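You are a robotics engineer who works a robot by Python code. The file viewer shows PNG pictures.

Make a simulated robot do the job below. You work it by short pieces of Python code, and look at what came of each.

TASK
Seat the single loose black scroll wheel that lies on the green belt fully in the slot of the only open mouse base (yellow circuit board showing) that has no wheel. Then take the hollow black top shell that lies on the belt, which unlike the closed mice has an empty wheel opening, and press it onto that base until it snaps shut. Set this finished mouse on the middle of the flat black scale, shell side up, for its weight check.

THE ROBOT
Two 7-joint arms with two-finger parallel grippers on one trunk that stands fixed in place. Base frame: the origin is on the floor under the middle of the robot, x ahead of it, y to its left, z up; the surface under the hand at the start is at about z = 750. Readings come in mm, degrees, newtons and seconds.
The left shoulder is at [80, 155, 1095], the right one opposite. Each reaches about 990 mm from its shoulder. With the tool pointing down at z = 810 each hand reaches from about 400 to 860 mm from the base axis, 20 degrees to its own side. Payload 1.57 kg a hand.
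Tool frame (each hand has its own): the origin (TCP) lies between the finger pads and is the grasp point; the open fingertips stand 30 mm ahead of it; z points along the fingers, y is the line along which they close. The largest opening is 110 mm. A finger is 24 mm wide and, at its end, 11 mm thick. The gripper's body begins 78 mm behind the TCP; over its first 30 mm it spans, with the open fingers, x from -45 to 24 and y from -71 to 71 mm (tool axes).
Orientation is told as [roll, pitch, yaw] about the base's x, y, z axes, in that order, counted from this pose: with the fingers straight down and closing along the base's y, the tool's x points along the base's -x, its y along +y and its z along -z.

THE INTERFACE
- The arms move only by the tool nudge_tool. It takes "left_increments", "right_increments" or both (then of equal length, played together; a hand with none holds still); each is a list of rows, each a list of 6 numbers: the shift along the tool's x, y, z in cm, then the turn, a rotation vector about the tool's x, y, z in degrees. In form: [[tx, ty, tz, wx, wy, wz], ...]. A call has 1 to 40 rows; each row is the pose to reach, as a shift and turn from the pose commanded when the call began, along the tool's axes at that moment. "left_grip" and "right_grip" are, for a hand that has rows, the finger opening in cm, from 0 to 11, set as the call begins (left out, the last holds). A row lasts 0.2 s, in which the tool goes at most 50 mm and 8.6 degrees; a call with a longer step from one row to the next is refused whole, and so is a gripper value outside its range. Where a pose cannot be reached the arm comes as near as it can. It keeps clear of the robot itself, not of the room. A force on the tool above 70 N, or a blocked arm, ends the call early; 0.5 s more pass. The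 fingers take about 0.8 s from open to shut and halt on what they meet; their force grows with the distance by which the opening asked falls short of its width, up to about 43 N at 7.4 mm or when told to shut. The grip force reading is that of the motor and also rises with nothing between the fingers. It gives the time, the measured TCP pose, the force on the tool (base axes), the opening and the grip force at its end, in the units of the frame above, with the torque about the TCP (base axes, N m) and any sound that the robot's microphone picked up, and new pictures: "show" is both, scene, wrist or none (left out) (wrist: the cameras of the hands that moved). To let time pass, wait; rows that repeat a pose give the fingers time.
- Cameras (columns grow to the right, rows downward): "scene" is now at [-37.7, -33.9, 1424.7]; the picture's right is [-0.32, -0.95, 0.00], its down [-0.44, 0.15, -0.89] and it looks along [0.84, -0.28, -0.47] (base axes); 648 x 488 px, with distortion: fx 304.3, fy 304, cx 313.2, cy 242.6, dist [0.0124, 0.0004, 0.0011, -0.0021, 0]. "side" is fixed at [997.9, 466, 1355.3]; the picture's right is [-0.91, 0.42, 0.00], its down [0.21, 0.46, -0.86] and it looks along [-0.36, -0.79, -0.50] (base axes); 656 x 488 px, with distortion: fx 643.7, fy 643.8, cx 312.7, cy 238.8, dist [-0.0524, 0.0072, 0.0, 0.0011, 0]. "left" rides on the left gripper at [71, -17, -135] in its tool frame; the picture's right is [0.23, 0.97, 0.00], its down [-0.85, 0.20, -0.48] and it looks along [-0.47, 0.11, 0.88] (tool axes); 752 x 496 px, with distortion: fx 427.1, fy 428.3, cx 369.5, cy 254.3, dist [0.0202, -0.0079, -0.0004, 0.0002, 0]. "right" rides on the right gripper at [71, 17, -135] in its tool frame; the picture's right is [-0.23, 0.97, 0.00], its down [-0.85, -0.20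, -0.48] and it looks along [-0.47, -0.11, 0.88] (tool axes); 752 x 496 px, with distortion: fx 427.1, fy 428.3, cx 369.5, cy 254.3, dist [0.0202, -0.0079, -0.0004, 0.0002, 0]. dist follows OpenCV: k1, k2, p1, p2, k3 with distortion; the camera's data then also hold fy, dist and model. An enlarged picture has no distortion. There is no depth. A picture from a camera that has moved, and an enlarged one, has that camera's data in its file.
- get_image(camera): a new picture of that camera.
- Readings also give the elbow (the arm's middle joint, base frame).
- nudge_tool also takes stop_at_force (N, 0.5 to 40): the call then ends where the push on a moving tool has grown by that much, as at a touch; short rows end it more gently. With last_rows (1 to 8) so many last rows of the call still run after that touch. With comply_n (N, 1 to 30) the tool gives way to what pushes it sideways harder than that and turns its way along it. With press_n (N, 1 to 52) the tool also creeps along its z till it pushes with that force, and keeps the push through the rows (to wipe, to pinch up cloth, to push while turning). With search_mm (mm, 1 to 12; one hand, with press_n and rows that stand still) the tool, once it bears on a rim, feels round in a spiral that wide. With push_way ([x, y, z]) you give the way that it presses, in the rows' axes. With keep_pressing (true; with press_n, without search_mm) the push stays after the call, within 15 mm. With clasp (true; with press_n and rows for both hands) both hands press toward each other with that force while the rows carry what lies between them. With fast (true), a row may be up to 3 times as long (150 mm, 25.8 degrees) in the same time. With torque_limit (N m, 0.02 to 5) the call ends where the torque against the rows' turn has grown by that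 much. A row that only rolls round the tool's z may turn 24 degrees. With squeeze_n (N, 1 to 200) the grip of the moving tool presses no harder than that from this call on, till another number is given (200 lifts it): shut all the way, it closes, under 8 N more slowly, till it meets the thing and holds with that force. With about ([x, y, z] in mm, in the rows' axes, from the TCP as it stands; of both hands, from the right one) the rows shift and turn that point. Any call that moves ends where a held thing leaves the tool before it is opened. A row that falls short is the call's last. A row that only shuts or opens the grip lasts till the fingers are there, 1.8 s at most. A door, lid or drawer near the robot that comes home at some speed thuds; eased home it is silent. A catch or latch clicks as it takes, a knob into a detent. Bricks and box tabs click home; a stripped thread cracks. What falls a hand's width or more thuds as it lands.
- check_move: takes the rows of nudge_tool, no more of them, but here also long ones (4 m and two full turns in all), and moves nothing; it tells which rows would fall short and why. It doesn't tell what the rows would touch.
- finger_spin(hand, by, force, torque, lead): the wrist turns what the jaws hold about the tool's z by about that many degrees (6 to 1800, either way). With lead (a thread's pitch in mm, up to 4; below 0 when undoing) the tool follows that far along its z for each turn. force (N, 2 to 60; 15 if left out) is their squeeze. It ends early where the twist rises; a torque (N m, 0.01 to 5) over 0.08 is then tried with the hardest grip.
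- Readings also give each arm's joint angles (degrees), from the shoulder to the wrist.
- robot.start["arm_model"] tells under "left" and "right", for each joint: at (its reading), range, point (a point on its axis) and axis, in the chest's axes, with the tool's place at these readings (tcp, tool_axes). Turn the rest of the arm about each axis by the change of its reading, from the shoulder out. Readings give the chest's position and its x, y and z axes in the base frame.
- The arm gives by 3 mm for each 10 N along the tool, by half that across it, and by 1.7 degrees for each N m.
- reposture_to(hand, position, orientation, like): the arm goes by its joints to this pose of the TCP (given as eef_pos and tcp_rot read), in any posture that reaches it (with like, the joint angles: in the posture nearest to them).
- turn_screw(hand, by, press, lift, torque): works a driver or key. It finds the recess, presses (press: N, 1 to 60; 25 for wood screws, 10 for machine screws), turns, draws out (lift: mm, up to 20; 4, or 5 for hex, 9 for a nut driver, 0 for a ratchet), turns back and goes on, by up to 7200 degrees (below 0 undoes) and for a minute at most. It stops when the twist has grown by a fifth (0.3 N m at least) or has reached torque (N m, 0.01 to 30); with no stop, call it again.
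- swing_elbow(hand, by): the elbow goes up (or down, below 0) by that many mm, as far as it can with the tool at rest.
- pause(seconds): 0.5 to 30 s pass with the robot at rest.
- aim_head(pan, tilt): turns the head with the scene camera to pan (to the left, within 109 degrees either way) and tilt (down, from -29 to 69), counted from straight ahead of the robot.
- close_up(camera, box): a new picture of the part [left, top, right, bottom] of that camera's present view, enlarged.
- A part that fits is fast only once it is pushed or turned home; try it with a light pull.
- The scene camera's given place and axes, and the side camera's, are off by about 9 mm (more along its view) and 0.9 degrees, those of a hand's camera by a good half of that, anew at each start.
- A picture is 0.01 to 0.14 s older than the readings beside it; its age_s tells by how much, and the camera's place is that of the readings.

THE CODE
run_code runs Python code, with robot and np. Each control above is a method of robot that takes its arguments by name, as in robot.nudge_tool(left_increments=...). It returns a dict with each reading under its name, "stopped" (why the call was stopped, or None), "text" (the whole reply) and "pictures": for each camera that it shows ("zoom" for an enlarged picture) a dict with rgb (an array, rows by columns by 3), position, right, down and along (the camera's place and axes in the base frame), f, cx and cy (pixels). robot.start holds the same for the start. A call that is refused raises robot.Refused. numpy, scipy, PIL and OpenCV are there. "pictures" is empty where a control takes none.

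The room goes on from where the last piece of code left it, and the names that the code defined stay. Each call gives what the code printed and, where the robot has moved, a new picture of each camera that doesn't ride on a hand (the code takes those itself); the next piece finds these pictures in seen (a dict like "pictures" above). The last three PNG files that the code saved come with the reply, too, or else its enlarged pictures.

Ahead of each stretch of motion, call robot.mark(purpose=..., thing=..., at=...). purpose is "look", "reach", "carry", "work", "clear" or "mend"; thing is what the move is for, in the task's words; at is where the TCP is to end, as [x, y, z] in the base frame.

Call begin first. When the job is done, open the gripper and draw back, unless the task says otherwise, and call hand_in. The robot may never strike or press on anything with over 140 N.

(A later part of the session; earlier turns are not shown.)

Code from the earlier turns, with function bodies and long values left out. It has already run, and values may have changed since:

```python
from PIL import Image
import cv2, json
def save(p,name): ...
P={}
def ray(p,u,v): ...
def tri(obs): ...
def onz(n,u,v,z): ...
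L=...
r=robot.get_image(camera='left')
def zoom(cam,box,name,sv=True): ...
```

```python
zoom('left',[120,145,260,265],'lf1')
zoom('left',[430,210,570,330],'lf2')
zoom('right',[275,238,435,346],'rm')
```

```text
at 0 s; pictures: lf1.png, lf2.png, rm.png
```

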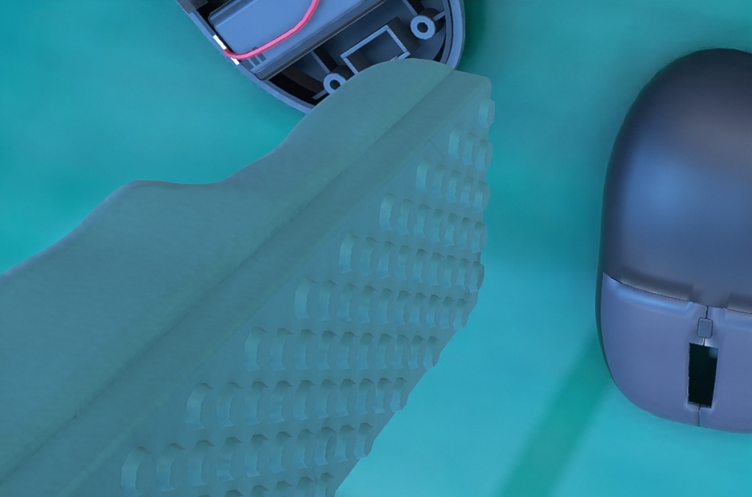

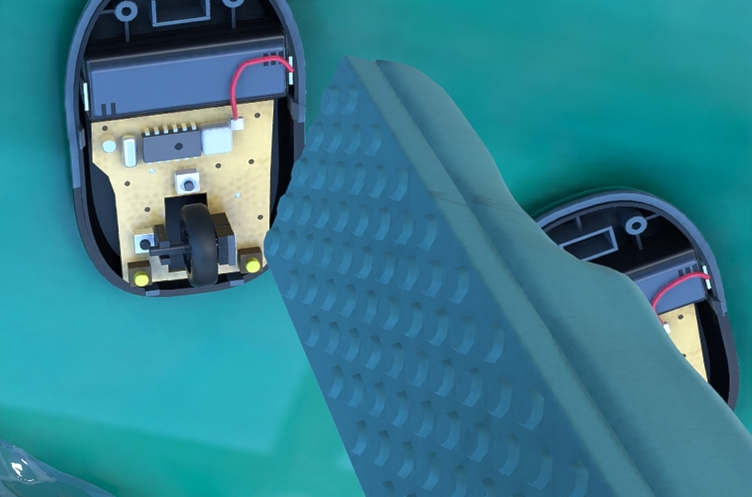

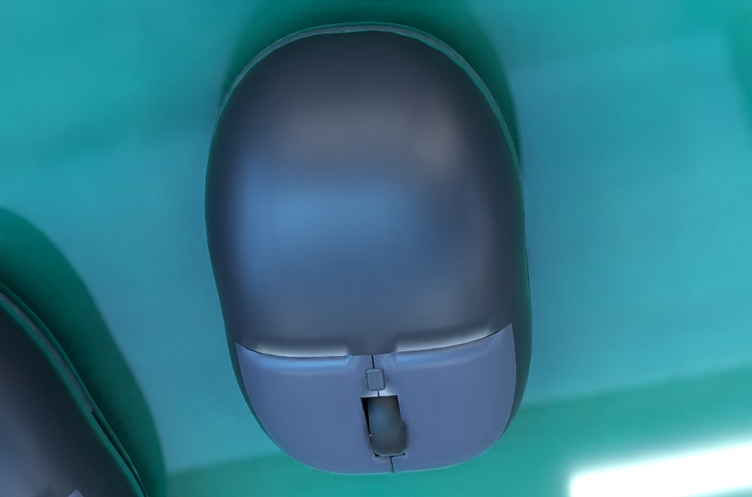

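```python
from scipy.spatial.transform import Rotation as Ro
from scipy.optimize import least_squares
np.set_printoptions(precision=2,suppress=True,linewidth=160)
R0=np.diag([-1.,1,-1])
def Rt(rpy): return Ro.from_euler('xyz',rpy,degrees=True).as_matrix()@R0
cm={'l':'left','r':'right','s':'side','c':'scene'}
for n,p in P.items():
    if 'cam' not in p: p['cam']='scene' if n=='scene0' else cm[n[0]]
    p['st']=0
ST={0:robot.start}
def pose(st,h): return np.array(ST[st][h+'_eef_pos'],float),Rt(ST[st][h+'_tcp_rot'])
def Rc(p):
    M=np.stack([p['right'],p['down'],p['along']],1); U,_,V=np.linalg.svd(M); return U@V
def norm_uv(p,u,v):
    if p.get('dist') is not None:
        K=np.array([[p['f'],0,p['cx']],[0,p.get('fy',p['f']),p['cy']],[0,0,1]])
        return cv2.undistortPoints(np.array([[[u,v]]],float),K,np.array(p['dist'],float))[0,0]
    return np.array([(u-p['cx'])/p['f'],(v-p['cy'])/p['f']])
L.update({
'sFF':[('lslot',328,82),('rslot',316,121),('cb',444,327)],
'sRE':[('lslot',437,411),('sslot',218,329),('cb',384,263)],
'd3':[('lslot',549,280),('rslot',531,213),('sslot',387,350)],
'd4':[('rslot',428,473),('sslot',156,367),('cb',364,243),('lb',289,267)],
'd5':[('rb',284,311),('sslot',70,346),('cb',354,214),('lb',260,287)],
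'v1':[('lslot',347,441),('rslot',306,458),('sslot',143,296)],
'chip':[('rslot',625,440),('sslot',230,424),('cb',307,246),('lb',346,282)],
'pF':[('lslot',377.5,191),('rslot',475.5,191),('sslot',401,196)],
'pR':[('lslot',424.5,251),('rslot',519,229),('sslot',383,229)],
'eF':[('lslot',226,267),('rslot',343,331),('sslot',272,135)],
'eR':[('lslot',303,361),('rslot',413,387),('sslot',240,184)],
'hole':[('lslot',290,305),('sslot',257,194),('cb',426,254)],
'hookE':[('lslot',112,133),('rslot',84,263)],
'axL':[('rw',250,188),('cw',322,388)],
'axS':[('rw',461,272),('sw',316,264),('cw',253,373)],
'oF1':[('lsh',332,434),('ssh',137,253),('csh',317,99)],
'oF2':[('lsh',358,438),('ssh',149,272),('csh',292,103)],
'oR1':[('lsh',333,367),('ssh',236,190),('csh',326,130)],
'oR2':[('lsh',366,372),('ssh',250,215),('csh',296,135)],
'dpi':[('lsh',350,351),('ssh',270,185),('csh',313,140)],
'sc2':[('lsh',480,338),('ssh',360,295),('csh',206,201)],
'sc1':[('lsh',238,289),('csh',428,154)],
'D1':[('ssc',246,366),('csc',162,194)],
'D2':[('ssc',422,343),('csc',158,267)],
'D3':[('ssc',423,390),('csc',104,270)],
'D4':[('ssc',244,415),('csc',110,196)],
'T':[('ssc',493,351),('csc',127,296)],
'mdpi':[('rm',375,379),('cw',363,48)],
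'mc':[('rm',512,323),('cw',285,88)],
})
L['d1'].append(('cb',385,220))
# finger corners: picture,u,v,hand,sx,sy,sigma_mm
F=[('rf1',418,67,'right',1,-1,.3),('rf1',496,260,'right',-1,-1,.3),('rf2',214,76,'right',1,1,.3),('rf2',226,290,'right',-1,1,.7),
('lf1',491,78,'left',1,-1,.3),('lf1',481,288,'left',-1,-1,.7),('lf2',344,57,'left',1,1,.3),('lf2',264,250,'left',-1,1,.3),
('srg',228,345,'right',-1,-1,.8),('srg',276,337,'right',1,-1,.8),('srg',337,440,'right',-1,1,.8),
('slg',106,214,'left',-1,-1,.8),('slg',187,196,'left',1,-1,.8),('slg',406,438,'left',-1,1,.8),
('clg',154,335,'left',1,1,1),('clg',517,274,'left',1,-1,1),('crg',319,405,'right',1,1,1)]
CAMS=['left','right','side','scene']
CAL={c:np.zeros(6) for c in CAMS}; PN={}; X={}
def campose(p,cal=None,pn=None):
    cal=CAL if cal is None else cal; pn=PN if pn is None else pn
    e=cal[p['cam']]+pn.get((p['cam'],p['st']),0)
    if '_R' not in p: p['_R']=Rc(p)
    R=p['_R']; return p['position']+R@e[:3],R@Ro.from_rotvec(np.radians(e[3:])).as_matrix()
def ray(p,u,v):
    o,R=campose(p); d=R@np.r_[norm_uv(p,u,v),1]; return o,d/np.linalg.norm(d)
def proj(p,Xs):
    o,R=campose(p); q=(np.atleast_2d(Xs)-o)@R
    if p.get('dist') is not None:
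        K=np.array([[p['f'],0,p['cx']],[0,p.get('fy',p['f']),p['cy']],[0,0,1]])
        return cv2.projectPoints(q,np.zeros(3),np.zeros(3),K,np.array(p['dist'],float))[0][:,0]
    return q[:,:2]/q[:,2:]*p['f']+[p['cx'],p['cy']]
FP=np.array([12,.5,30.])
def BA(verbose=True):
    global FP
    keys=[k for k in L if len(L[k])>1]
    pk=sorted({(P[o[0]]['cam'],P[o[0]]['st']) for k in keys for o in L[k] if P[o[0]]['cam']!='side'})
    x0=np.r_[np.concatenate([CAL[c] for c in CAMS]),FP,np.concatenate([PN.get(k,np.zeros(6)) for k in pk]),np.concatenate([tri(L[k])[0] for k in keys])]
    ob=[(i,o[0],norm_uv(P[o[0]],o[1],o[2])) for i,k in enumerate(keys) for o in L[k]]
    names=sorted({o[1] for o in ob}|{f[0] for f in F}); ni={n:i for i,n in enumerate(names)}
    oi=np.array([o[0] for o in ob]); on=np.array([ni[o[1]] for o in ob]); ouv=np.array([o[2] for o in ob])
    Fd=[(ni[f[0]],norm_uv(P[f[0]],f[1],f[2]),pose(P[f[0]]['st'],f[3]),ST[P[f[0]]['st']][f[3]+'_finger_gap'],f) for f in F]
    def un(x):
        cal={c:x[6*i:6*i+6] for i,c in enumerate(CAMS)}; fp=x[24:27]
        pn={k:x[27+6*i:33+6*i] for i,k in enumerate(pk)}
        return cal,fp,pn,x[27+6*len(pk):].reshape(-1,3)
    def res(x,parts=False):
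        cal,fp,pn,XX=un(x)
        cp=[campose(P[n],cal,pn) for n in names]
        O=np.array([c[0] for c in cp]);RR=np.array([c[1] for c in cp])
        q=np.einsum('ni,nij->nj',XX[oi]-O[on],RR[on])
        e=(q[:,:2]-ouv*q[:,2:])
        sg=0.08+q[:,2:]*0.00018
        ef=[]
        for j,uv,(t,R),g,f in Fd:
            qq=(t+R@np.array([f[4]*fp[0],f[5]*(g/2+fp[1]),fp[2]])-O[j])@RR[j]
            ef.append(qq[:2]-uv*qq[2])
        ef=np.array(ef)
        if parts: return e,ef
        pr=[cal[c]/(np.array([3,3,4,.35,.35,.35]) if c in('left','right') else np.array([6,6,9,.6,.6,.6])) for c in CAMS]
        pr+=[pn[k]/np.array([.3,.3,.3,.05,.05,.05]) for k in pk]
        return np.r_[(e/sg).ravel(),(ef/np.array([[f[6]] for f in F])).ravel(),np.concatenate(pr),(fp-[12,.5,30])/[.5,.6,.4]]
    s=least_squares(res,x0,loss='soft_l1',f_scale=2,x_scale='jac')
    cal,FP,pn,XX=un(s.x); CAL.update(cal); PN.update(pn); X.update(dict(zip(keys,XX)))
    e,ef=res(s.x,True)
    print('cost',s.cost,'rms',np.sqrt((e**2).mean()),'FP',FP)
    for c in CAMS: print(c,CAL[c])
    if verbose:
        for k in pk: print(k,PN[k])
        for o,ee in zip(ob,e):
            if np.linalg.norm(ee)>.45: print('big',keys[o[0]],o[1],ee)
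        print('fing',np.linalg.norm(ef,axis=1))
BA()
for k in X: print(k,X[k])
```

```text
cost 253.30680208380102 rms 1.1550297761597523 FP [11.62  0.76 29.87]
left [ 5.41 -3.22  5.31 -0.31  0.15  0.01]
right [-2.53 -7.4   1.11  0.42 -0.05 -0.39]
side [ 3.29  3.72  0.53  0.25 -0.18  0.07]
scene [-0.12 -2.66 12.4   0.84 -0.08 -0.58]
('left', 0) [ 0.04 -0.03  0.02 -0.01  0.    0.  ]
('right', 0) [-0.02 -0.05  0.01  0.01 -0.   -0.01]
('scene', 0) [-0.   -0.01  0.01  0.   -0.   -0.  ]
big sRF cb [-0.47 -0.17]
big d1 cb [15.64  4.45]
big d5 cb [7.22 1.29]
big axS sw [0.31 0.35]
fing [0.04 0.36 0.31 0.8  0.18 1.34 0.15 0.08 0.12 0.29 0.55 0.29 0.09 0.47 0.3  1.03 0.1 ]
A [ 647.73 -214.53  765.85]
B [ 626.37 -192.19  765.74]
sFE [ 638.69 -207.96  760.7 ]
sRF [ 648.29 -182.72  760.68]
d1 [ 659.22 -208.35  761.15]
d2 [ 645.86 -171.48  760.78]
bF [ 635.11 -186.24  764.98]
bC [ 656.38 -183.61  765.41]
postF [ 684.61 -138.47  759.7 ]
postE [ 703.88 -158.78  759.87]
sFF [ 630.65 -199.56  760.83]
sRE [ 656.38 -191.13  760.52]
d3 [ 642.8  -181.23  760.91]
d4 [ 664.52 -188.07  760.82]
d5 [ 670.74 -194.6   760.94]
v1 [ 660.79 -198.65  760.91]
chip [ 663.79 -173.65  764.39]
pF [ 636.34 -191.37  770.24]
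pR [ 640.38 -187.59  770.24]
eF [ 644.94 -202.73  772.78]
eR [ 651.27 -196.69  772.81]
hole [ 647.99 -199.75  768.36]
hookE [ 639.11 -217.89  760.18]
axL [ 624.19 -383.79  762.03]
axS [ 635.57 -367.08  762.85]
oF1 [769.28 -63.81 765.13]
oF2 [769.03 -57.61 765.42]
oR1 [747.42 -64.39 772.74]
oR2 [747.41 -56.93 772.59]
dpi [741.5  -60.74 775.  ]
sc2 [735.04 -32.81 767.96]
sc1 [735.04 -88.43 768.49]
D1 [ 957.18 -200.42  768.59]
D2 [ 898.4  -186.57  768.57]
D3 [ 903.79 -163.05  768.55]
D4 [ 962.3  -176.42  768.8 ]
T [ 877.15 -168.73  771.36]
mdpi [ 741.57 -451.08  785.94]
mc [ 739.98 -422.84  777.66]
at 0 s; pictures: none, as the robot has not moved
```

```python
L['d1']=L['d1'][:3]; L['d5']=[o for o in L['d5'] if o[0]!='cb']
BA()
# base frame: u forward (nose), v toward the encoder, origin: slot axle line
def unit(a): a=np.array(a,float); return a/np.linalg.norm(a)
def hd(a): return np.degrees(np.arctan2(a[1],a[0]))
mf=(X['A']+X['B'])/2; mr=(X['postF']+X['postE'])/2
print('heading',hd(mf-mr),hd(X['A']-X['B'])-90,hd(X['postE']-X['postF'])-90,hd(X['sFE']-X['sRE']),hd(X['sFF']-X['sRF']))
hb=np.radians(hd(mf-mr)); RB=Ro.from_euler('z',hb).as_matrix()
OB=np.r_[mf[:2],750.]
OB=OB+RB[:,0]*(((X['pF']+X['pR']+X['eF']+X['eR'])/4-OB)@RB[:,0])
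BK=['A','B','sFE','sRF','sFF','sRE','d1','d2','d3','d4','d5','v1','bF','bC','postF','postE','chip','pF','pR','eF','eR','hole','hookE']
BM={k:(X[k]-OB)@RB for k in BK}
for k in BK: print(k,BM[k])
print('OB',OB)
def tb(obs): x,e=tri(obs); return (x-OB)@RB,e
print('prongF corners',[tb([('lslot',*a),('rslot',*b)]) for a,b in [((359,188),(456,197)),((381,174),(479,173)),((396,193),(495,185)),((374,208),(472,210))]])
print('prongR corners',[tb([('lslot',*a),('rslot',*b)]) for a,b in [((406,249),(499,236)),((428,234),(523,211)),((443,253),(538,222)),((421,268),(515,247))]])
print('enc div',[tb([('lslot',*a),('rslot',*b)]) for a,b in [((250,300),(368,351)),((274,331),(390,369))]])
print('wheel',X['axL'],X['axS'],hd(X['axS']-X['axL']),np.linalg.norm(X['axS']-X['axL']))
def crop(n,box,s,name,pts=None,lines=None,gam=1.0):
    im=np.asarray(P[n]['rgb']).astype(np.uint8)
    if gam!=1: im=(255*(im/255.)**gam).astype(np.uint8)
    x0,y0,x1,y1=box
    im=cv2.resize(im[y0:y1,x0:x1],None,fx=s,fy=s,interpolation=cv2.INTER_CUBIC)
    f=lambda q:(int(round(((q[0]-x0+.5)*s-.5)*16)),int(round(((q[1]-y0+.5)*s-.5)*16)))
    st=20 if s>2 else 50
    for x in range((x0//st+1)*st,x1,st):
        a=f((x,y0))[0]//16; cv2.line(im,(a,0),(a,8),(255,255,0),1); cv2.putText(im,str(x),(a-12,20),0,.35,(255,255,0),1)
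    for y in range((y0//st+1)*st,y1,st):
        a=f((x0,y))[1]//16; cv2.line(im,(0,a),(8,a),(255,255,0),1); cv2.putText(im,str(y),(10,a+4),0,.35,(255,255,0),1)
    if pts is not None:
        for q in proj(P[n],np.array(pts)): cv2.circle(im,f(q),32,(255,0,0),-1,cv2.LINE_AA,4)
    for l in lines or []:
        q=proj(P[n],np.array(l))
        for a,b in zip(q[:-1],q[1:]): cv2.line(im,f(a),f(b),(255,60,60),1,cv2.LINE_AA,4)
    Image.fromarray(im).save(name+'.png')
crop('lslot',[160,130,520,420],3,'a',gam=.6)
crop('sslot',[170,100,450,330],3.5,'b',gam=.6)
crop('rw',[220,90,510,390],3,'c',gam=.6)
```

```text
cost 33.670024912487534 rms 0.09044978069677378 FP [11.62  0.75 29.87]
left [ 5.45 -3.18  5.29 -0.3   0.14  0.01]
right [-2.46 -7.36  1.18  0.43 -0.07 -0.4 ]
side [ 3.32  3.64  0.53  0.24 -0.18  0.08]
scene [-0.41 -2.52 12.34  0.85 -0.07 -0.59]
('left', 0) [ 0.04 -0.03  0.02 -0.01  0.    0.  ]
('right', 0) [-0.02 -0.05  0.01  0.01 -0.   -0.01]
('scene', 0) [-0.   -0.01  0.01  0.   -0.   -0.  ]
fing [0.05 0.36 0.3  0.83 0.18 1.35 0.16 0.07 0.1  0.31 0.55 0.3  0.09 0.46 0.33 1.03 0.09]
heading -136.2685956473521 -136.29348027259772 -136.5178522862307 -136.38689324338125 -136.3473379497153
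A [10.52 15.46 15.77]
B [ 10.51 -15.46  15.64]
sFE [12.51  4.46 10.62]
sRF [-11.87  -7.14  10.58]
sFF [12.52 -7.17 10.75]
sRE [-11.92   4.51  10.49]
d1 [-1.95 18.95 10.89]
d2 [-17.89 -16.94  10.67]
d3 [ -8.93 -12.01  10.79]
d4 [-19.9    7.95  10.72]
d5 [-19.79  16.98  10.69]
v1 [-9.88 13.01 10.8 ]
bF [  0.08 -13.7   14.88]
bC [-17.1   -0.9   15.31]
postF [-68.72 -14.     9.57]
postE [-68.59  14.     9.75]
chip [-29.35  -2.98  14.29]
pF [ 2.75 -9.16 20.13]
pR [-2.78 -9.09 20.13]
eF [ 4.39  5.   22.68]
eR [-4.36  5.01 22.71]
hole [ 0.1   4.92 18.33]
hookE [19.09 11.92 10.09]
OB [ 644.6 -196.2  750. ]
prongF corners [(array([ 3.7 , -7.96, 20.1 ]), [0.0, 0.0]), (array([  3.6 , -10.32,  19.97]), [0.03, 0.03]), (array([  1.83, -10.37,  20.14]), [0.02, 0.02]), (array([ 1.87, -7.96, 20.28]), [0.01, 0.01])]
prongR corners [(array([-1.88, -7.79, 20.09]), [0.01, 0.01]), (array([ -1.92, -10.26,  20.03]), [0.02, 0.02]), (array([ -3.67, -10.31,  20.11]), [0.05, 0.05]), (array([-3.65, -7.88, 20.25]), [0.02, 0.02])]
enc div [(array([ 1.46,  5.06, 23.01]), [0.05, 0.05]), (array([-1.35,  5.11, 23.01]), [0.02, 0.02])]
wheel [ 624.12 -383.87  762.1 ] [ 635.53 -367.16  762.82] 55.66800113790348 20.24717102324672
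at 0 s; pictures: a.png, b.png, c.png
```

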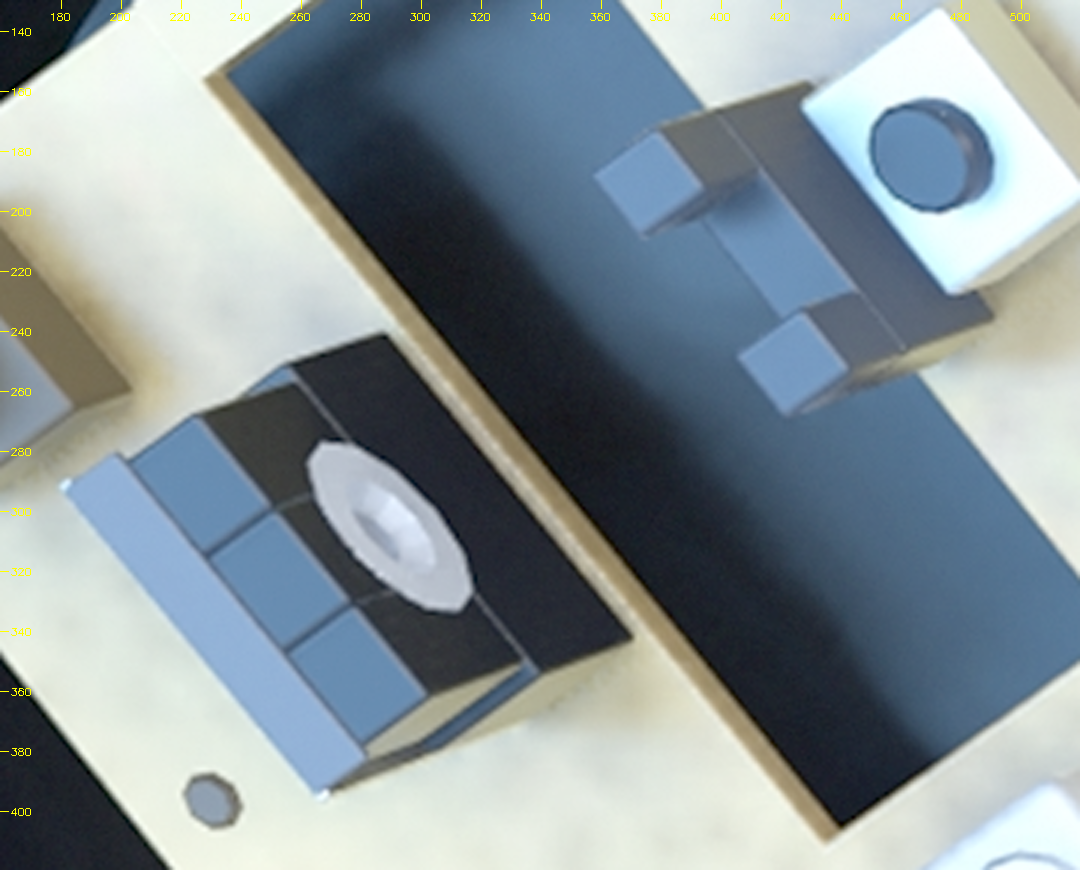

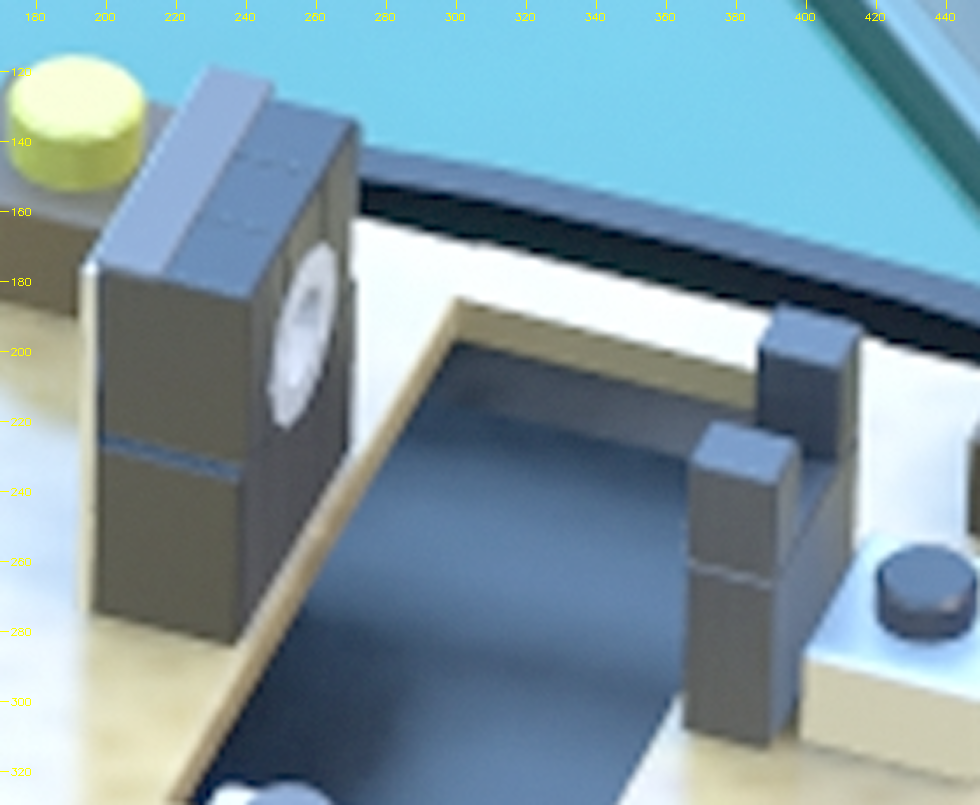

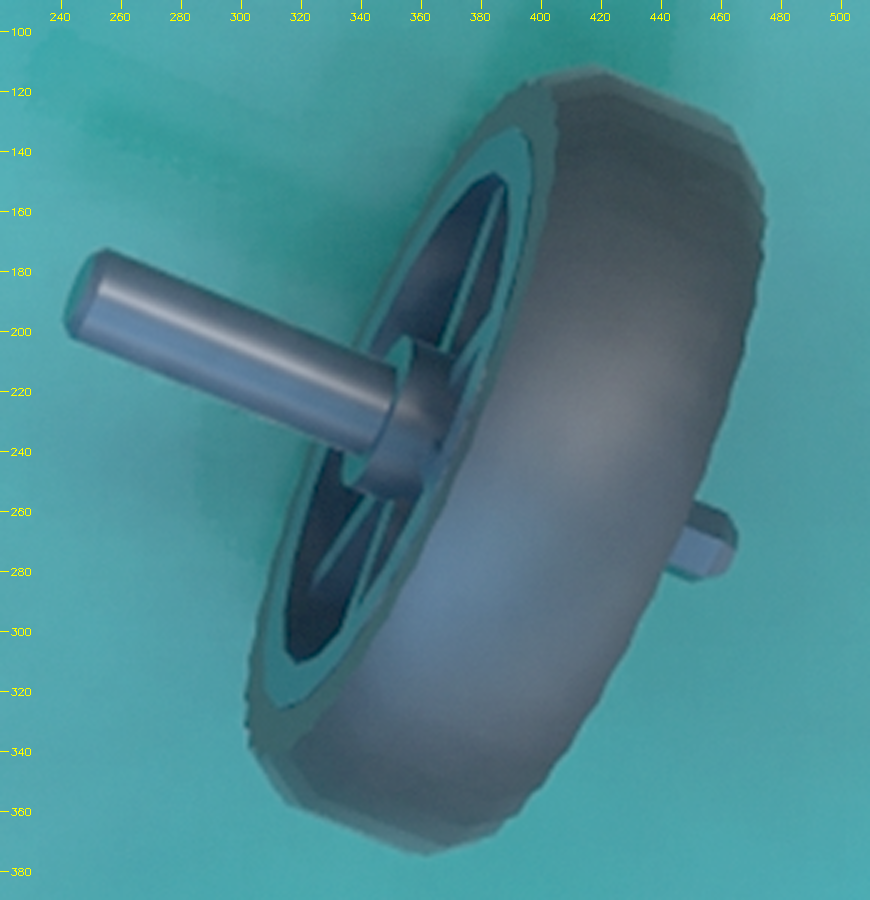

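```python
def online(n,u,v,a,b):
    o,d=ray(P[n],u,v); e=unit(b-a); s=np.linalg.lstsq(np.stack([e,-d],1),o-a,rcond=None)[0]; return s[0],s[1]
a,b=X['axL'],X['axS']
for nm,uv in [('end',(249,187)),('hub',(345,226)),('face',(353,228.5)),('ctr',(390,243.75)),('stub',(463,273))]:
    print(nm,online('rw',*uv,a,b))
print('cw ctr',online('cw',277,378,a,b))
s,dist=online('rw',390,243.75,a,b); WC=a+unit(b-a)*s; print(WC)
def ang(n,p,q): return np.arccos(ray(P[n],*p)[1]@ray(P[n],*q)[1])
print('dia',ang('rw',(441,121),(339,367))*dist,'axle',ang('rw',(300,191),(289,222))*dist,'stub',ang('rw',(456,258),(446,282))*dist)
# reference base pose by PnP
def fitpose(model,obs,x0,planar=True,wz=.3):
    def f(x):
        R=Ro.from_euler('xyz',x[3:],degrees=True).as_matrix(); r=[]
        for k,n,u,v in obs:
            o,d=ray(P[n],u,v); w=x[:3]+R@model[k]-o; r.append(np.cross(w,d)/(0.06+0.0002*np.linalg.norm(w)))
        return np.r_[np.ravel(r),((x[2]-750)/wz,x[3]/.1,x[4]/.1) if planar else ()]
    s=least_squares(f,x0); return s.x,np.sqrt((s.fun**2).mean())
xr,e=fitpose(BM,[('A','lref2',562,371),('B','lref2',180,419),('bF','lref2',194,301),('bC','lref2',343,97),('d1','lref2',588,205),('d2','lref2',131,90),('d3','lref2',200,179),('d4','lref2',443,29),('d5','lref2',557,14),('sRF','lref2',257,138),('sRE','lref2',406,119),('postF','lref',277,97),('postE','lref',421,78)],[730,120,750,0,0,0])
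print(xr,e); Rr=Ro.from_euler('xyz',xr[3:],degrees=True).as_matrix()
a2=xr[:3]+Rr@[0,0,18.3]; b2=xr[:3]+Rr@[0,1,18.3]
print('ref axle end v',online('lref2',208,322,a2,b2),'ctr',online('lref2',379,301,a2,b2))
print('fork bottom',tb([('lslot',461,246),('sslot',390,267)]),'enc floor',tb([('lslot',339,353),('sslot',237,238)]))
print('rail',onz('right0',420,152,750))
from scipy.interpolate import CubicSpline
last=dict(robot.start)
def cur(h): return np.array(last[h+'_eef_pos'],float),Rt(last[h+'_tcp_rot'])
def ease(n):
    t=np.arange(1,n+1)/n; return t*t*(3-2*t)
def bez(pts,s):
    pts=[np.array(p,float) for p in pts]
    while len(pts)>1: pts=[(1-s)*a+s*b for a,b in zip(pts[:-1],pts[1:])]
    return pts[0]
def rows_to(h,pos,rpy,n,via=(),rs=(0,1)):
    p0,Ra=cur(h); Rb=Rt(rpy) if np.ndim(rpy)==1 else rpy
    rv=np.degrees(Ro.from_matrix(Ra.T@Rb).as_rotvec()); rows=[]
    for i,s in enumerate(ease(n)):
        t=np.clip(((i+1)/n-rs[0])/(rs[1]-rs[0]),0,1); t=t*t*(3-2*t)
        rows.append([float(v) for v in np.r_[Ra.T@(bez([p0,*via,pos],s)-p0)/10,rv*t]])
    return rows
def rows_by(h,d,n,w=(0,0,0)):
    p0,Ra=cur(h); return [[float(v) for v in np.r_[Ra.T@np.array(d,float)/10*s,Ra.T@np.array(w,float)*s]] for s in ease(n)]
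def go(**kw):
    r=robot.nudge_tool(**kw); last.update(r); ST[len(ST)]=dict(last); print(r['text']); return r
def zoom(cam,box,name,sv=True):
    r=robot.close_up(camera=cam,box=[int(round(b)) for b in box])
    p=r['pictures']['zoom']; P[name]=p; p['cam']=cam; p['st']=len(ST)-1
    if sv: save(p,name+'.png')
    return p
def full(cam,name,sv=True):
    p=robot.get_image(camera=cam)['pictures'][cam]; P[name]=p; p['cam']=cam; p['st']=len(ST)-1
    if sv: save(p,name+'.png')
    return p
def look(cam,Xw,mm,name,sv=True):
    p=full(cam,'_tmp',False); u,v=proj(p,Xw)[0]; o,R=campose(p); z=(np.array(Xw)-o)@R[:,2]
    H,W=p['rgb'].shape[:2]; w=mm*p['f']/z/2; h=w*H/W
    return zoom(cam,[max(0,u-w),max(0,v-h),min(W,u+w),min(H,v+h)],name,sv)
rows=rows_to('right',[WC[0],WC[1],830],[0,0,55.7],14,via=[[WC[0],WC[1],900]])
print(robot.check_move(right_increments=rows)['text'])
```

```text
end (np.float64(-0.05863263316830579), np.float64(357.91763361958357))
hub (np.float64(9.115123864197749), np.float64(359.3203009489814))
face (np.float64(9.857496829354586), np.float64(359.4438071461423))
ctr (np.float64(13.420239911752928), np.float64(360.057258415636))
stub (np.float64(20.45022569717121), np.float64(361.36770492126755))
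cw ctr (np.float64(13.181782063694943), np.float64(989.4043974180328))
[ 631.68 -372.8   762.57]
dia 22.923042528666375 axle 2.8347675415590157 stub 2.237258356232319
[752.94 152.26 750.08  -0.02  -0.03  21.24] 0.4679602381385365
ref axle end v (np.float64(-13.063328133619128), np.float64(495.7163684002915)) ctr (np.float64(0.6104524560259899), np.float64(497.33130746495476))
fork bottom (array([ -3.64, -10.25,  16.45]), [0.07, 0.07]) enc floor (array([-4.7 ,  5.2 , 16.32]), [0.04, 0.04])
rail [ 612.2 -365.3  750. ]
every row is in reach
at 0 s; pictures: scene, side
```

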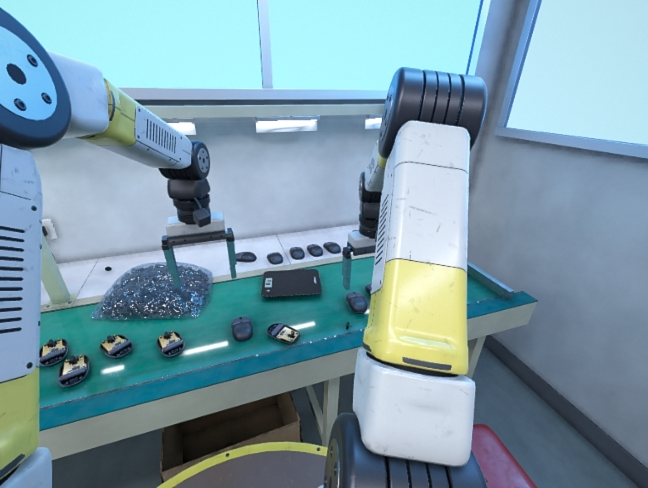

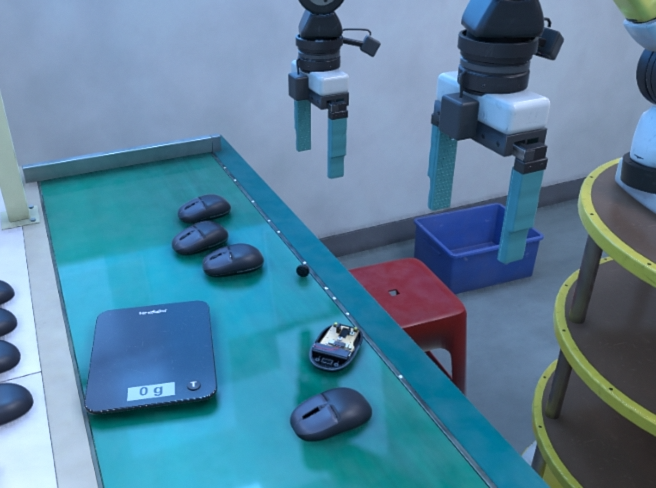

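```python
robot.mark(purpose='reach',thing='loose black scroll wheel',at=[631.7,-372.8,790.5])
rows=rows_to('right',[WC[0],WC[1],812],[0,0,55.7],12,via=[[WC[0],WC[1],890]])
r=go(right_increments=rows,right_grip=4.0)
look('right',WC,80,'rw1'); look('side',WC+[0,0,15],130,'sw1'); look('scene',WC+[0,0,15],150,'cw1')
```

```text
time: 3.5
left_eef_pos: [604.7, 8.5, 1055.7]
left_tcp_rot: [0.1, 0.1, 0.0]
left_ft_force: [0.0, 0.6, -0.4]
left_torque: [-0.03, -0.01, 0.01]
left_finger_gap: 109.9
left_grasp_force: 0.0
left_joint angles: [-18.5, 30.1, 0.2, 89.7, -9.9, 63.5, 23.4]
left_elbow: [298.6, 133.4, 1424.5]
right_eef_pos: [631.7, -373.5, 812.7]
right_tcp_rot: [-0.1, 0.1, 55.6]
right_ft_force: [-0.4, -0.2, -0.2]
right_torque: [0.0, 0.02, -0.01]
right_finger_gap: 40.1
right_grasp_force: 0.0
right_joint angles: [26.9, 49.7, 7.7, 87.3, -22.1, 41.6, -61.3]
right_elbow: [370.3, -329.0, 1293.1]
right joints allow a turn about the tool's z of: [290.0, -130.0]
chest position: [85.2, -1.9, 1094.0]
chest axes: [[1.0, 0.0, -0.0037], [0.0, 1.0, 0.0009], [0.0037, -0.0009, 1.0]]
head pan, tilt: [-18.6, 27.5]
at 4 s; pictures: scene, side, rw1.png, sw1.png, cw1.png
```

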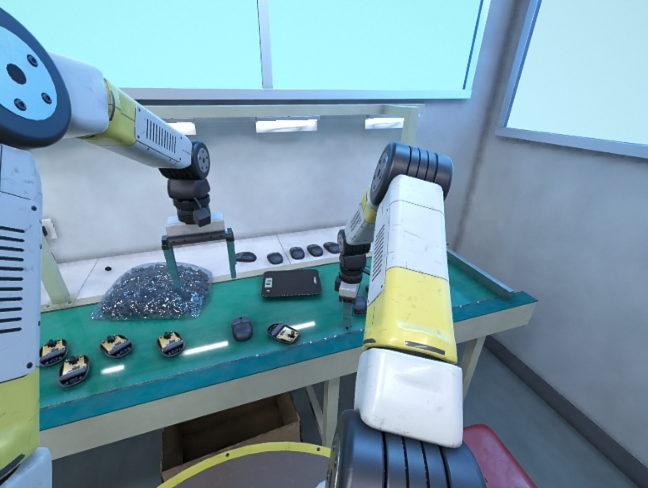

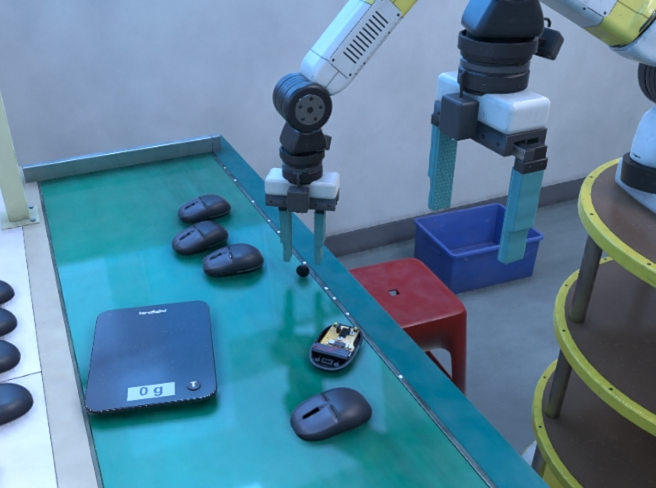

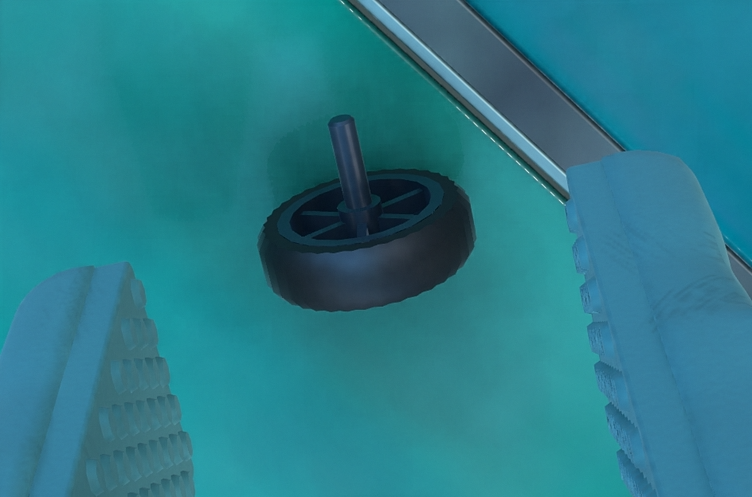

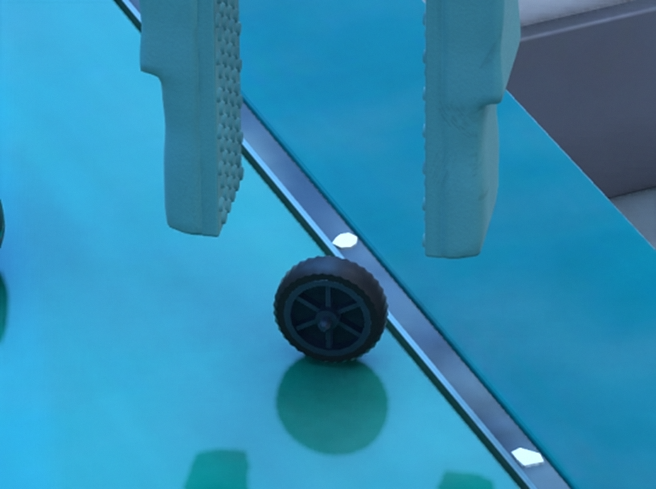

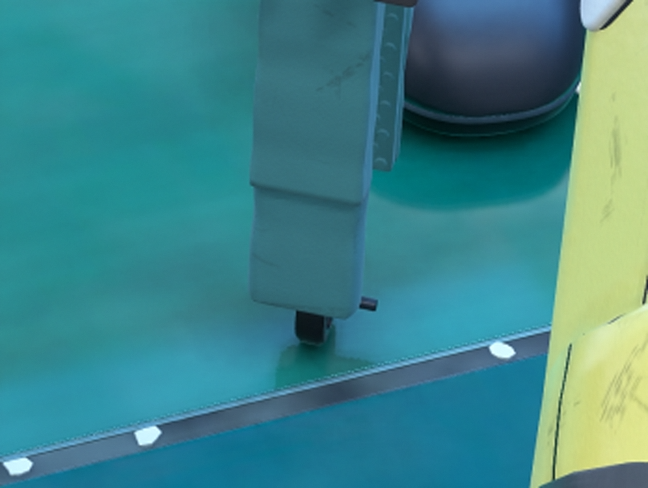

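```python
full('right','r1')
crop('rw1',[240,95,500,325],3.5,'a',gam=.6)
crop('sw1',[150,200,500,380],3,'b',gam=.6)
t,R=cur('right'); print((P['r1']['position']-t)@R)
```

```text
[  71.1    17.05 -135.51]
at 4 s; pictures: r1.png, a.png, b.png
```

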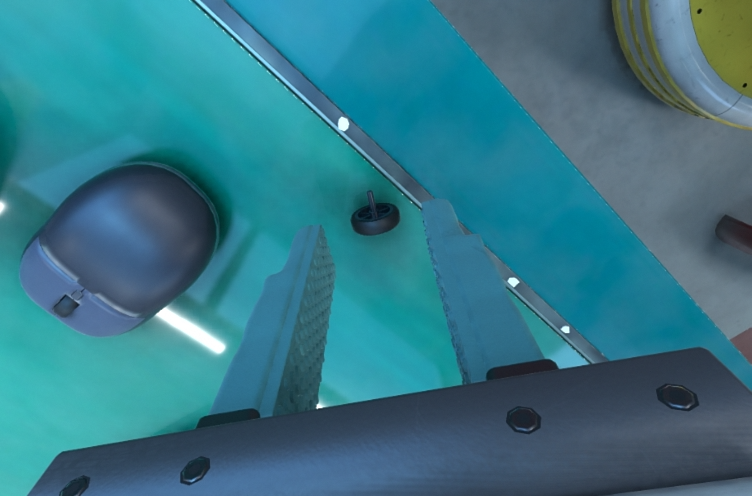

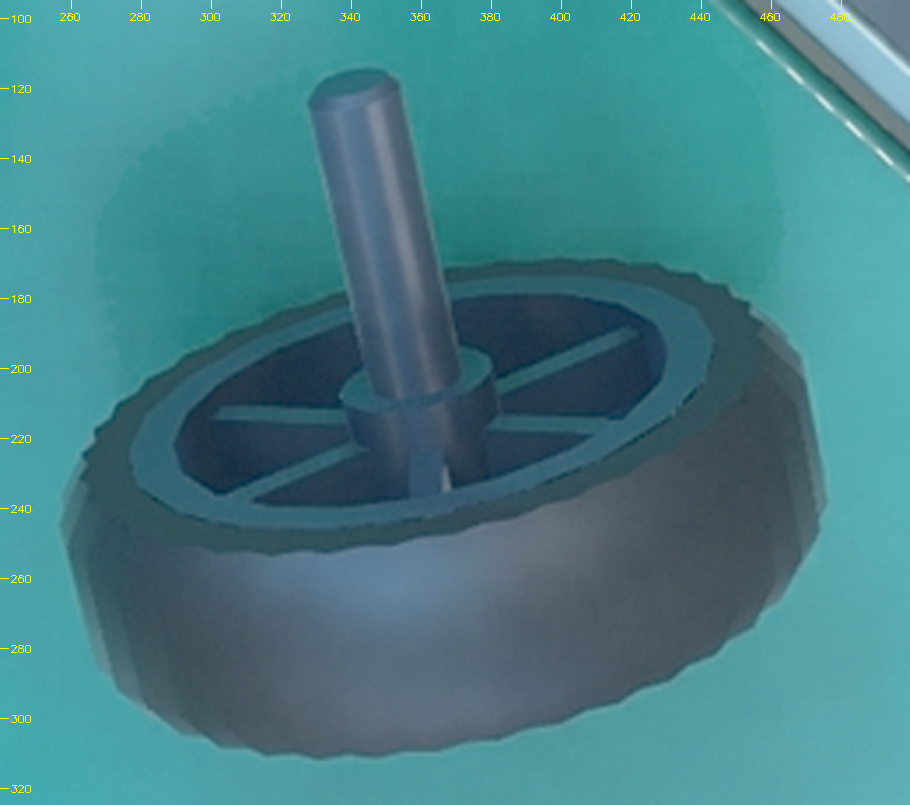

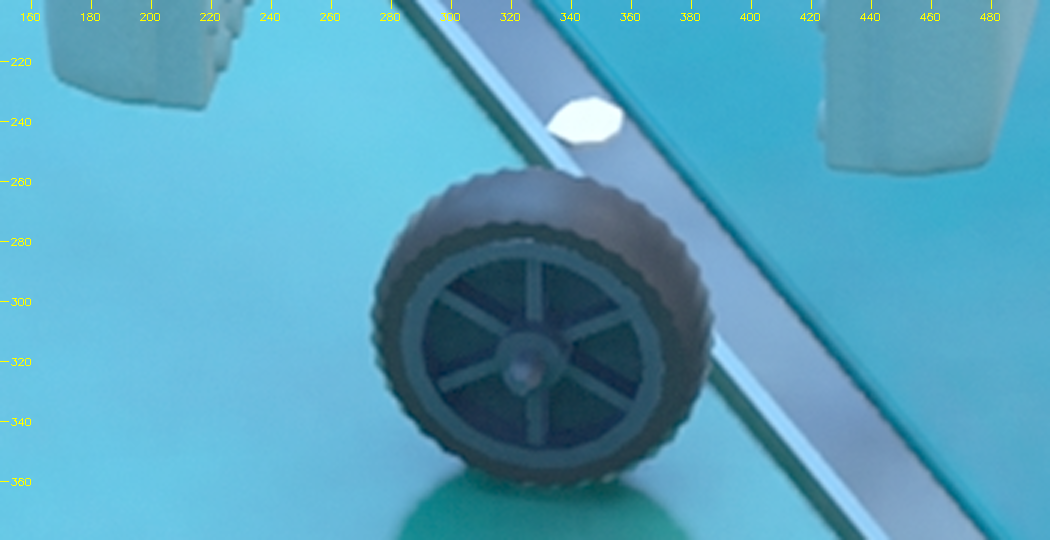

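```python
L['axL']=[('rw',248.5,186.5),('cw',322,388),('rw1',341,119.5),('cw1',376,305)]
L['axS']=[('rw',462,273),('sw',316,264),('cw',253,373),('sw1',324,325)]
L['wC']=[('rw',390,243.75),('rw1',367,240),('sw1',330.5,309),('cw',277,378)]
L['wH']=[('rw',345,226),('rw1',358.5,203)]
L['sp1']=[('sw1',346,240),('right0',366,164),('r1',343.5,123.5),('cw1',502,350)]
L['sp2']=[('sw1',527,457),('right0',471.5,140),('r1',513,282),('cw1',148,435)]
L['sp3']=[('right0',510,131.5),('r1',566,329.5),('cw1',18,466)]
F+=[('rw1',129,261,'right',1,-1,.3),('rw1',566,168,'right',1,1,.3),('sw1',219,236.5,'right',-1,-1,.5),('sw1',425,256,'right',-1,1,.5),('cw1',393,171,'right',1,-1,.8)]
BA()
t,R=cur('right')
for k in ['axL','wH','wC','axS','sp1','sp2']: print(k,X[k],(X[k]-t)@R)
print(hd(X['axS']-X['axL']), hd(onz('rw1',472,217,762.3)-onz('rw1',263,265,762.3))-90, hd(onz('rw1',358.5,203,762.3)-onz('rw1',341,119.5,762.3)))
```

```text
cost 959.2022115415782 rms 0.8376747193300934 FP [11.33 -0.5  29.81]
left [ 6.32 -3.01  8.42 -0.2  -0.17 -0.05]
right [-3.89 -8.29  7.31  0.63  0.46 -0.47]
side [ 6.7   2.86  7.04  0.2  -0.36  0.19]
scene [-1.16 -2.19 17.66  0.89 -0.08 -0.46]
('left', 0) [ 0.04 -0.03  0.03 -0.   -0.   -0.  ]
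('right', 0) [-0.21  1.16 -1.81 -0.09  0.04  0.12]
('right', 1) [ 0.17 -2.33 33.79  0.12 -0.03 -0.15]
('scene', 0) [ 0.11  0.12 -0.06 -0.05  0.03 -0.1 ]
('scene', 1) [-0.11 -0.13  0.08  0.05 -0.03  0.09]
big axL rw [-0.71  0.53]
big axL cw1 [1.85 2.04]
big axS sw [0.39 0.43]
big axS cw [-0.18 -0.47]
big wC rw [-2.48  0.01]
big wC rw1 [0.21 0.86]
big wC sw1 [-0.74  0.19]
big wC cw [1.44 0.52]
big wH rw [-0.13 -0.83]
big sp1 right0 [1.95 0.8 ]
big sp1 r1 [-0.02 -3.24]
big sp2 sw1 [ 2.53 -2.16]
big sp2 right0 [ 5.83 -0.03]
big sp2 r1 [-0.32 -3.97]
big sp2 cw1 [-2.13 -0.75]
big sp3 right0 [7.07 0.07]
big sp3 r1 [-0.01 -3.12]
big sp3 cw1 [ 0.09 -5.57]
fing [0.39 0.5  0.18 0.57 0.41 1.16 0.25 0.09 0.7  0.81 1.89 0.97 0.82 0.29 0.26 1.51 2.03 3.42 3.46 1.05 2.06 4.39]
axL [ 625.28 -383.22  761.91] [11.56 -0.1  50.81]
wH [ 632.75 -374.54  751.93] [ 0.16 -1.35 60.77]
wC [ 632.15 -373.77  761.84] [-0.12 -0.43 50.86]
axS [ 635.94 -365.91  763.92] [-8.75  0.88 48.76]
sp1 [ 613.1  -407.27  754.61] [38.27 -3.63 58.16]
sp2 [ 611.8  -317.48  757.96] [-35.08  48.16  54.59]
58.369667201443335 57.27746496462717 54.497899639250534
at 4 s; pictures: none, as the robot has not moved
```

```python
L['sp2']=[('sw1',527,457),('right0',471.5,140),('cw1',148,435)]
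L['sp3']=[('right0',510,131.5),('cw1',18,466)]
PN.clear()
BA()
print(proj(P['r1'],np.array([X['sp2'],X['sp3']])))
t,R=cur('right')
for k in ['axL','wH','wC','axS','sp1','sp2','A','d1']: print(k,X[k],(X[k]-t)@R)
zc=X['wC'][2]
print(hd(X['axS']-X['axL']), hd(onz('rw1',472,217,zc)-onz('rw1',263,265,zc))-90, hd(onz('rw1',358.5,203,zc)-onz('rw1',341,119.5,zc)))
```

```text
cost 38.64014521686262 rms 0.08926667928763767 FP [11.62  0.84 29.87]
left [ 5.28 -3.57  5.05 -0.43  0.19  0.05]
right [-2.14 -7.38  1.08  0.34 -0.19 -0.39]
side [ 2.29  2.81 -2.34  0.17 -0.16  0.13]
scene [-0.3  -0.97 11.04  0.93 -0.06 -0.54]
('left', 0) [ 0.04 -0.03  0.02 -0.01  0.    0.  ]
('right', 0) [-0.02 -0.19 -0.08  0.02 -0.01 -0.01]
('right', 1) [ 0.    0.14  0.08 -0.02  0.   -0.  ]
('scene', 0) [ 0.01 -0.02  0.02  0.01  0.   -0.  ]
('scene', 1) [-0.01  0.02 -0.01 -0.01 -0.   -0.  ]
big axS sw [0.26 0.42]
fing [0.07 0.44 0.23 0.85 0.11 1.39 0.17 0.07 0.65 0.56 0.91 0.16 0.13 0.32 0.67 1.19 0.67 0.18 0.15 0.4  0.09 0.51]
[[475.07 245.38]
 [513.33 281.13]]
axL [ 624.48 -384.45  760.92] [13.02 -0.14 51.8 ]
wH [ 630.02 -376.79  760.83] [ 3.57 -0.38 51.88]
wC [ 632.38 -373.3   761.17] [-0.64 -0.36 51.53]
axS [ 636.2  -367.54  761.78] [-7.55 -0.26 50.91]
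sp1 [ 612.12 -411.6   750.44] [42.39 -5.25 62.34]
sp2 [ 612.04 -323.32  750.31] [-30.41  44.68  62.26]
A [ 648.33 -214.74  764.82] [-140.48   76.06   47.5 ]
d1 [ 659.81 -208.64  759.92] [-152.     70.04   52.39]
55.27869352776465 57.00216448987851 53.978442049093836
at 4 s; pictures: none, as the robot has not moved
```

```python
t,R=cur('right')
r=go(right_increments=rows_by('right',R@np.array([-1.8,-0.36,23.7]),4,w=(0,0,-1.2)))
WC=X['wC']
t,R=cur('right'); print((WC-t)@R)
look('right',WC,70,'rw2'); look('side',WC+[0,0,5],110,'sw2'); look('scene',WC+[0,0,5],150,'cw2')
```

```text
time: 4.9
left_eef_pos: [604.7, 8.5, 1055.7]
left_tcp_rot: [0.1, 0.1, 0.0]
left_ft_force: [0.2, 0.1, -0.3]
left_torque: [0.01, 0.0, -0.03]
left_finger_gap: 109.9
left_grasp_force: 0.1
left_joint angles: [-18.5, 30.0, 0.2, 89.7, -9.9, 63.4, 23.4]
left_elbow: [298.6, 133.4, 1424.5]
right_eef_pos: [632.4, -373.1, 788.1]
right_tcp_rot: [-0.1, -0.1, 54.5]
right_ft_force: [0.2, -0.4, -0.1]
right_torque: [0.03, 0.03, 0.03]
right_finger_gap: 40.1
right_grasp_force: 0.0
right_joint angles: [26.7, 52.3, 7.0, 86.5, -22.2, 39.6, -60.2]
right_elbow: [378.7, -332.9, 1276.2]
right joints allow a turn about the tool's z of: [290.0, -140.0]
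chest position: [85.2, -1.9, 1094.0]
chest axes: [[1.0, 0.0, -0.0037], [0.0, 1.0, 0.0009], [0.0037, -0.0009, 1.0]]
head pan, tilt: [-18.6, 27.5]
[ 0.22 -0.05 26.93]
at 5 s; pictures: scene, side, rw2.png, sw2.png, cw2.png
```

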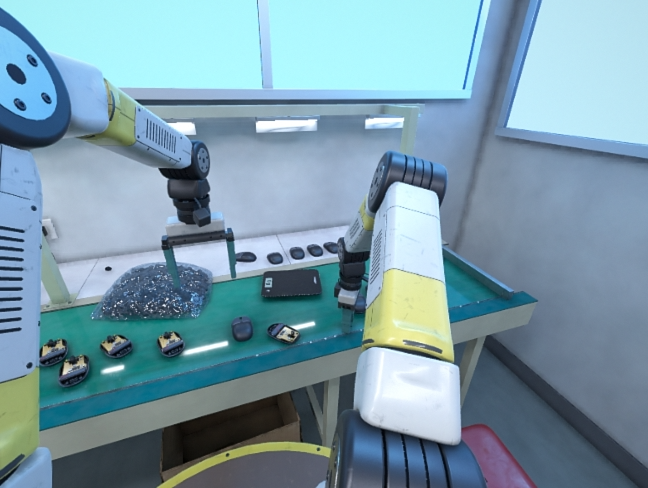

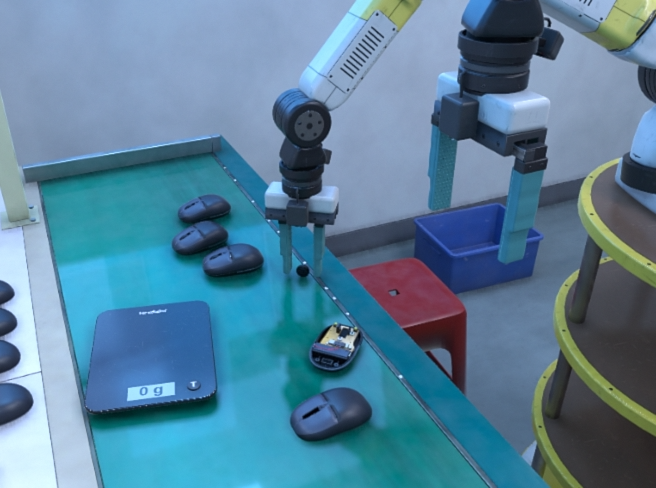

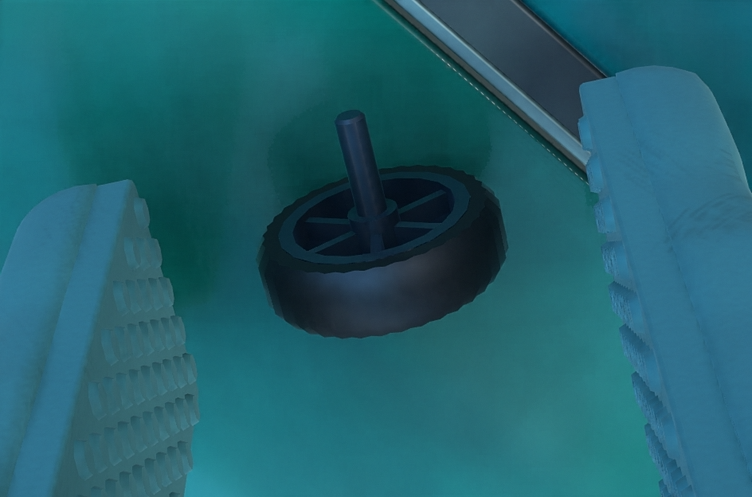

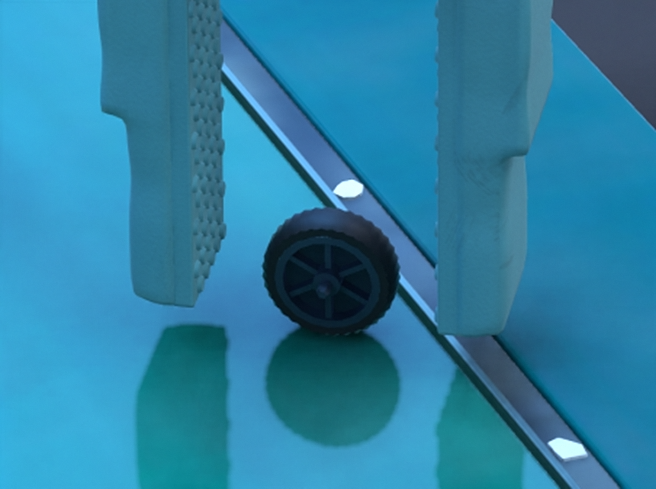

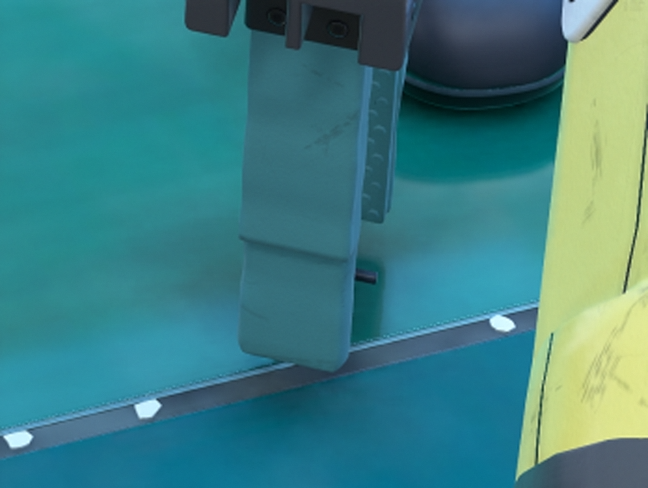

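```python
L['axL']+=[('rw2',349,116),('cw2',376,278)]
L['wC']+=[('rw2',383,251),('sw2',331,272)]
L['wH']+=[('rw2',372.5,209)]
L['axS']=[('rw',462,273),('cw',253,373),('sw1',324,325),('sw2',322,292)]
L['sp1']+=[('sw2',349,188),('cw2',502,323)]
L['sp2']+=[('sw2',567,449),('cw2',148,408)]
L['sp3']+=[('r1',513,282),('cw2',18,439)]
F+=[('rw2',132,178,'right',1,-1,.3),('rw2',579,84,'right',1,1,.3),('sw2',194,307,'right',-1,-1,.5),('sw2',438,334,'right',-1,1,.5),('cw2',384,223,'right',1,-1,.8)]
BA()
t,R=cur('right')
for k in ['axL','wH','wC','axS']: print(k,X[k],(X[k]-t)@R)
```

```text
cost 43.55856617445372 rms 0.08327380062709876 FP [11.59  0.82 29.87]
left [ 5.15 -3.5   5.07 -0.41  0.23  0.06]
right [-2.47 -7.16  1.54  0.46 -0.13 -0.4 ]
side [ 1.81  2.74 -2.78  0.15 -0.13  0.08]
scene [-0.47 -1.61 11.08  0.88 -0.05 -0.52]
('left', 0) [ 0.04 -0.03  0.02 -0.01  0.    0.  ]
('right', 0) [ 0.04 -0.1  -0.12  0.   -0.01  0.02]
('right', 1) [ 0.23  0.16  0.1  -0.01  0.04 -0.03]
('right', 2) [-0.31 -0.1   0.03  0.01 -0.02 -0.  ]
('scene', 0) [ 0.01 -0.02  0.04  0.01  0.   -0.  ]
('scene', 1) [-0.01  0.01 -0.01 -0.   -0.   -0.  ]
('scene', 2) [-0.01  0.01 -0.01 -0.   -0.    0.  ]
fing [0.04 0.39 0.29 0.93 0.09 1.37 0.17 0.08 0.79 0.68 1.04 0.21 0.1  0.32 0.76 1.24 0.82 0.25 0.34 0.45 0.27 0.49 0.31 0.19 0.4  0.24 0.5 ]
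axL [ 624.33 -384.33  760.6 ] [13.88  0.09 27.48]
wH [ 629.81 -376.65  760.58] [ 4.44  0.09 27.51]
wC [ 632.22 -373.14  760.86] [ 0.19  0.17 27.23]
axS [ 636.15 -367.39  761.25] [-6.78  0.31 26.86]
at 5 s; pictures: none, as the robot has not moved
```

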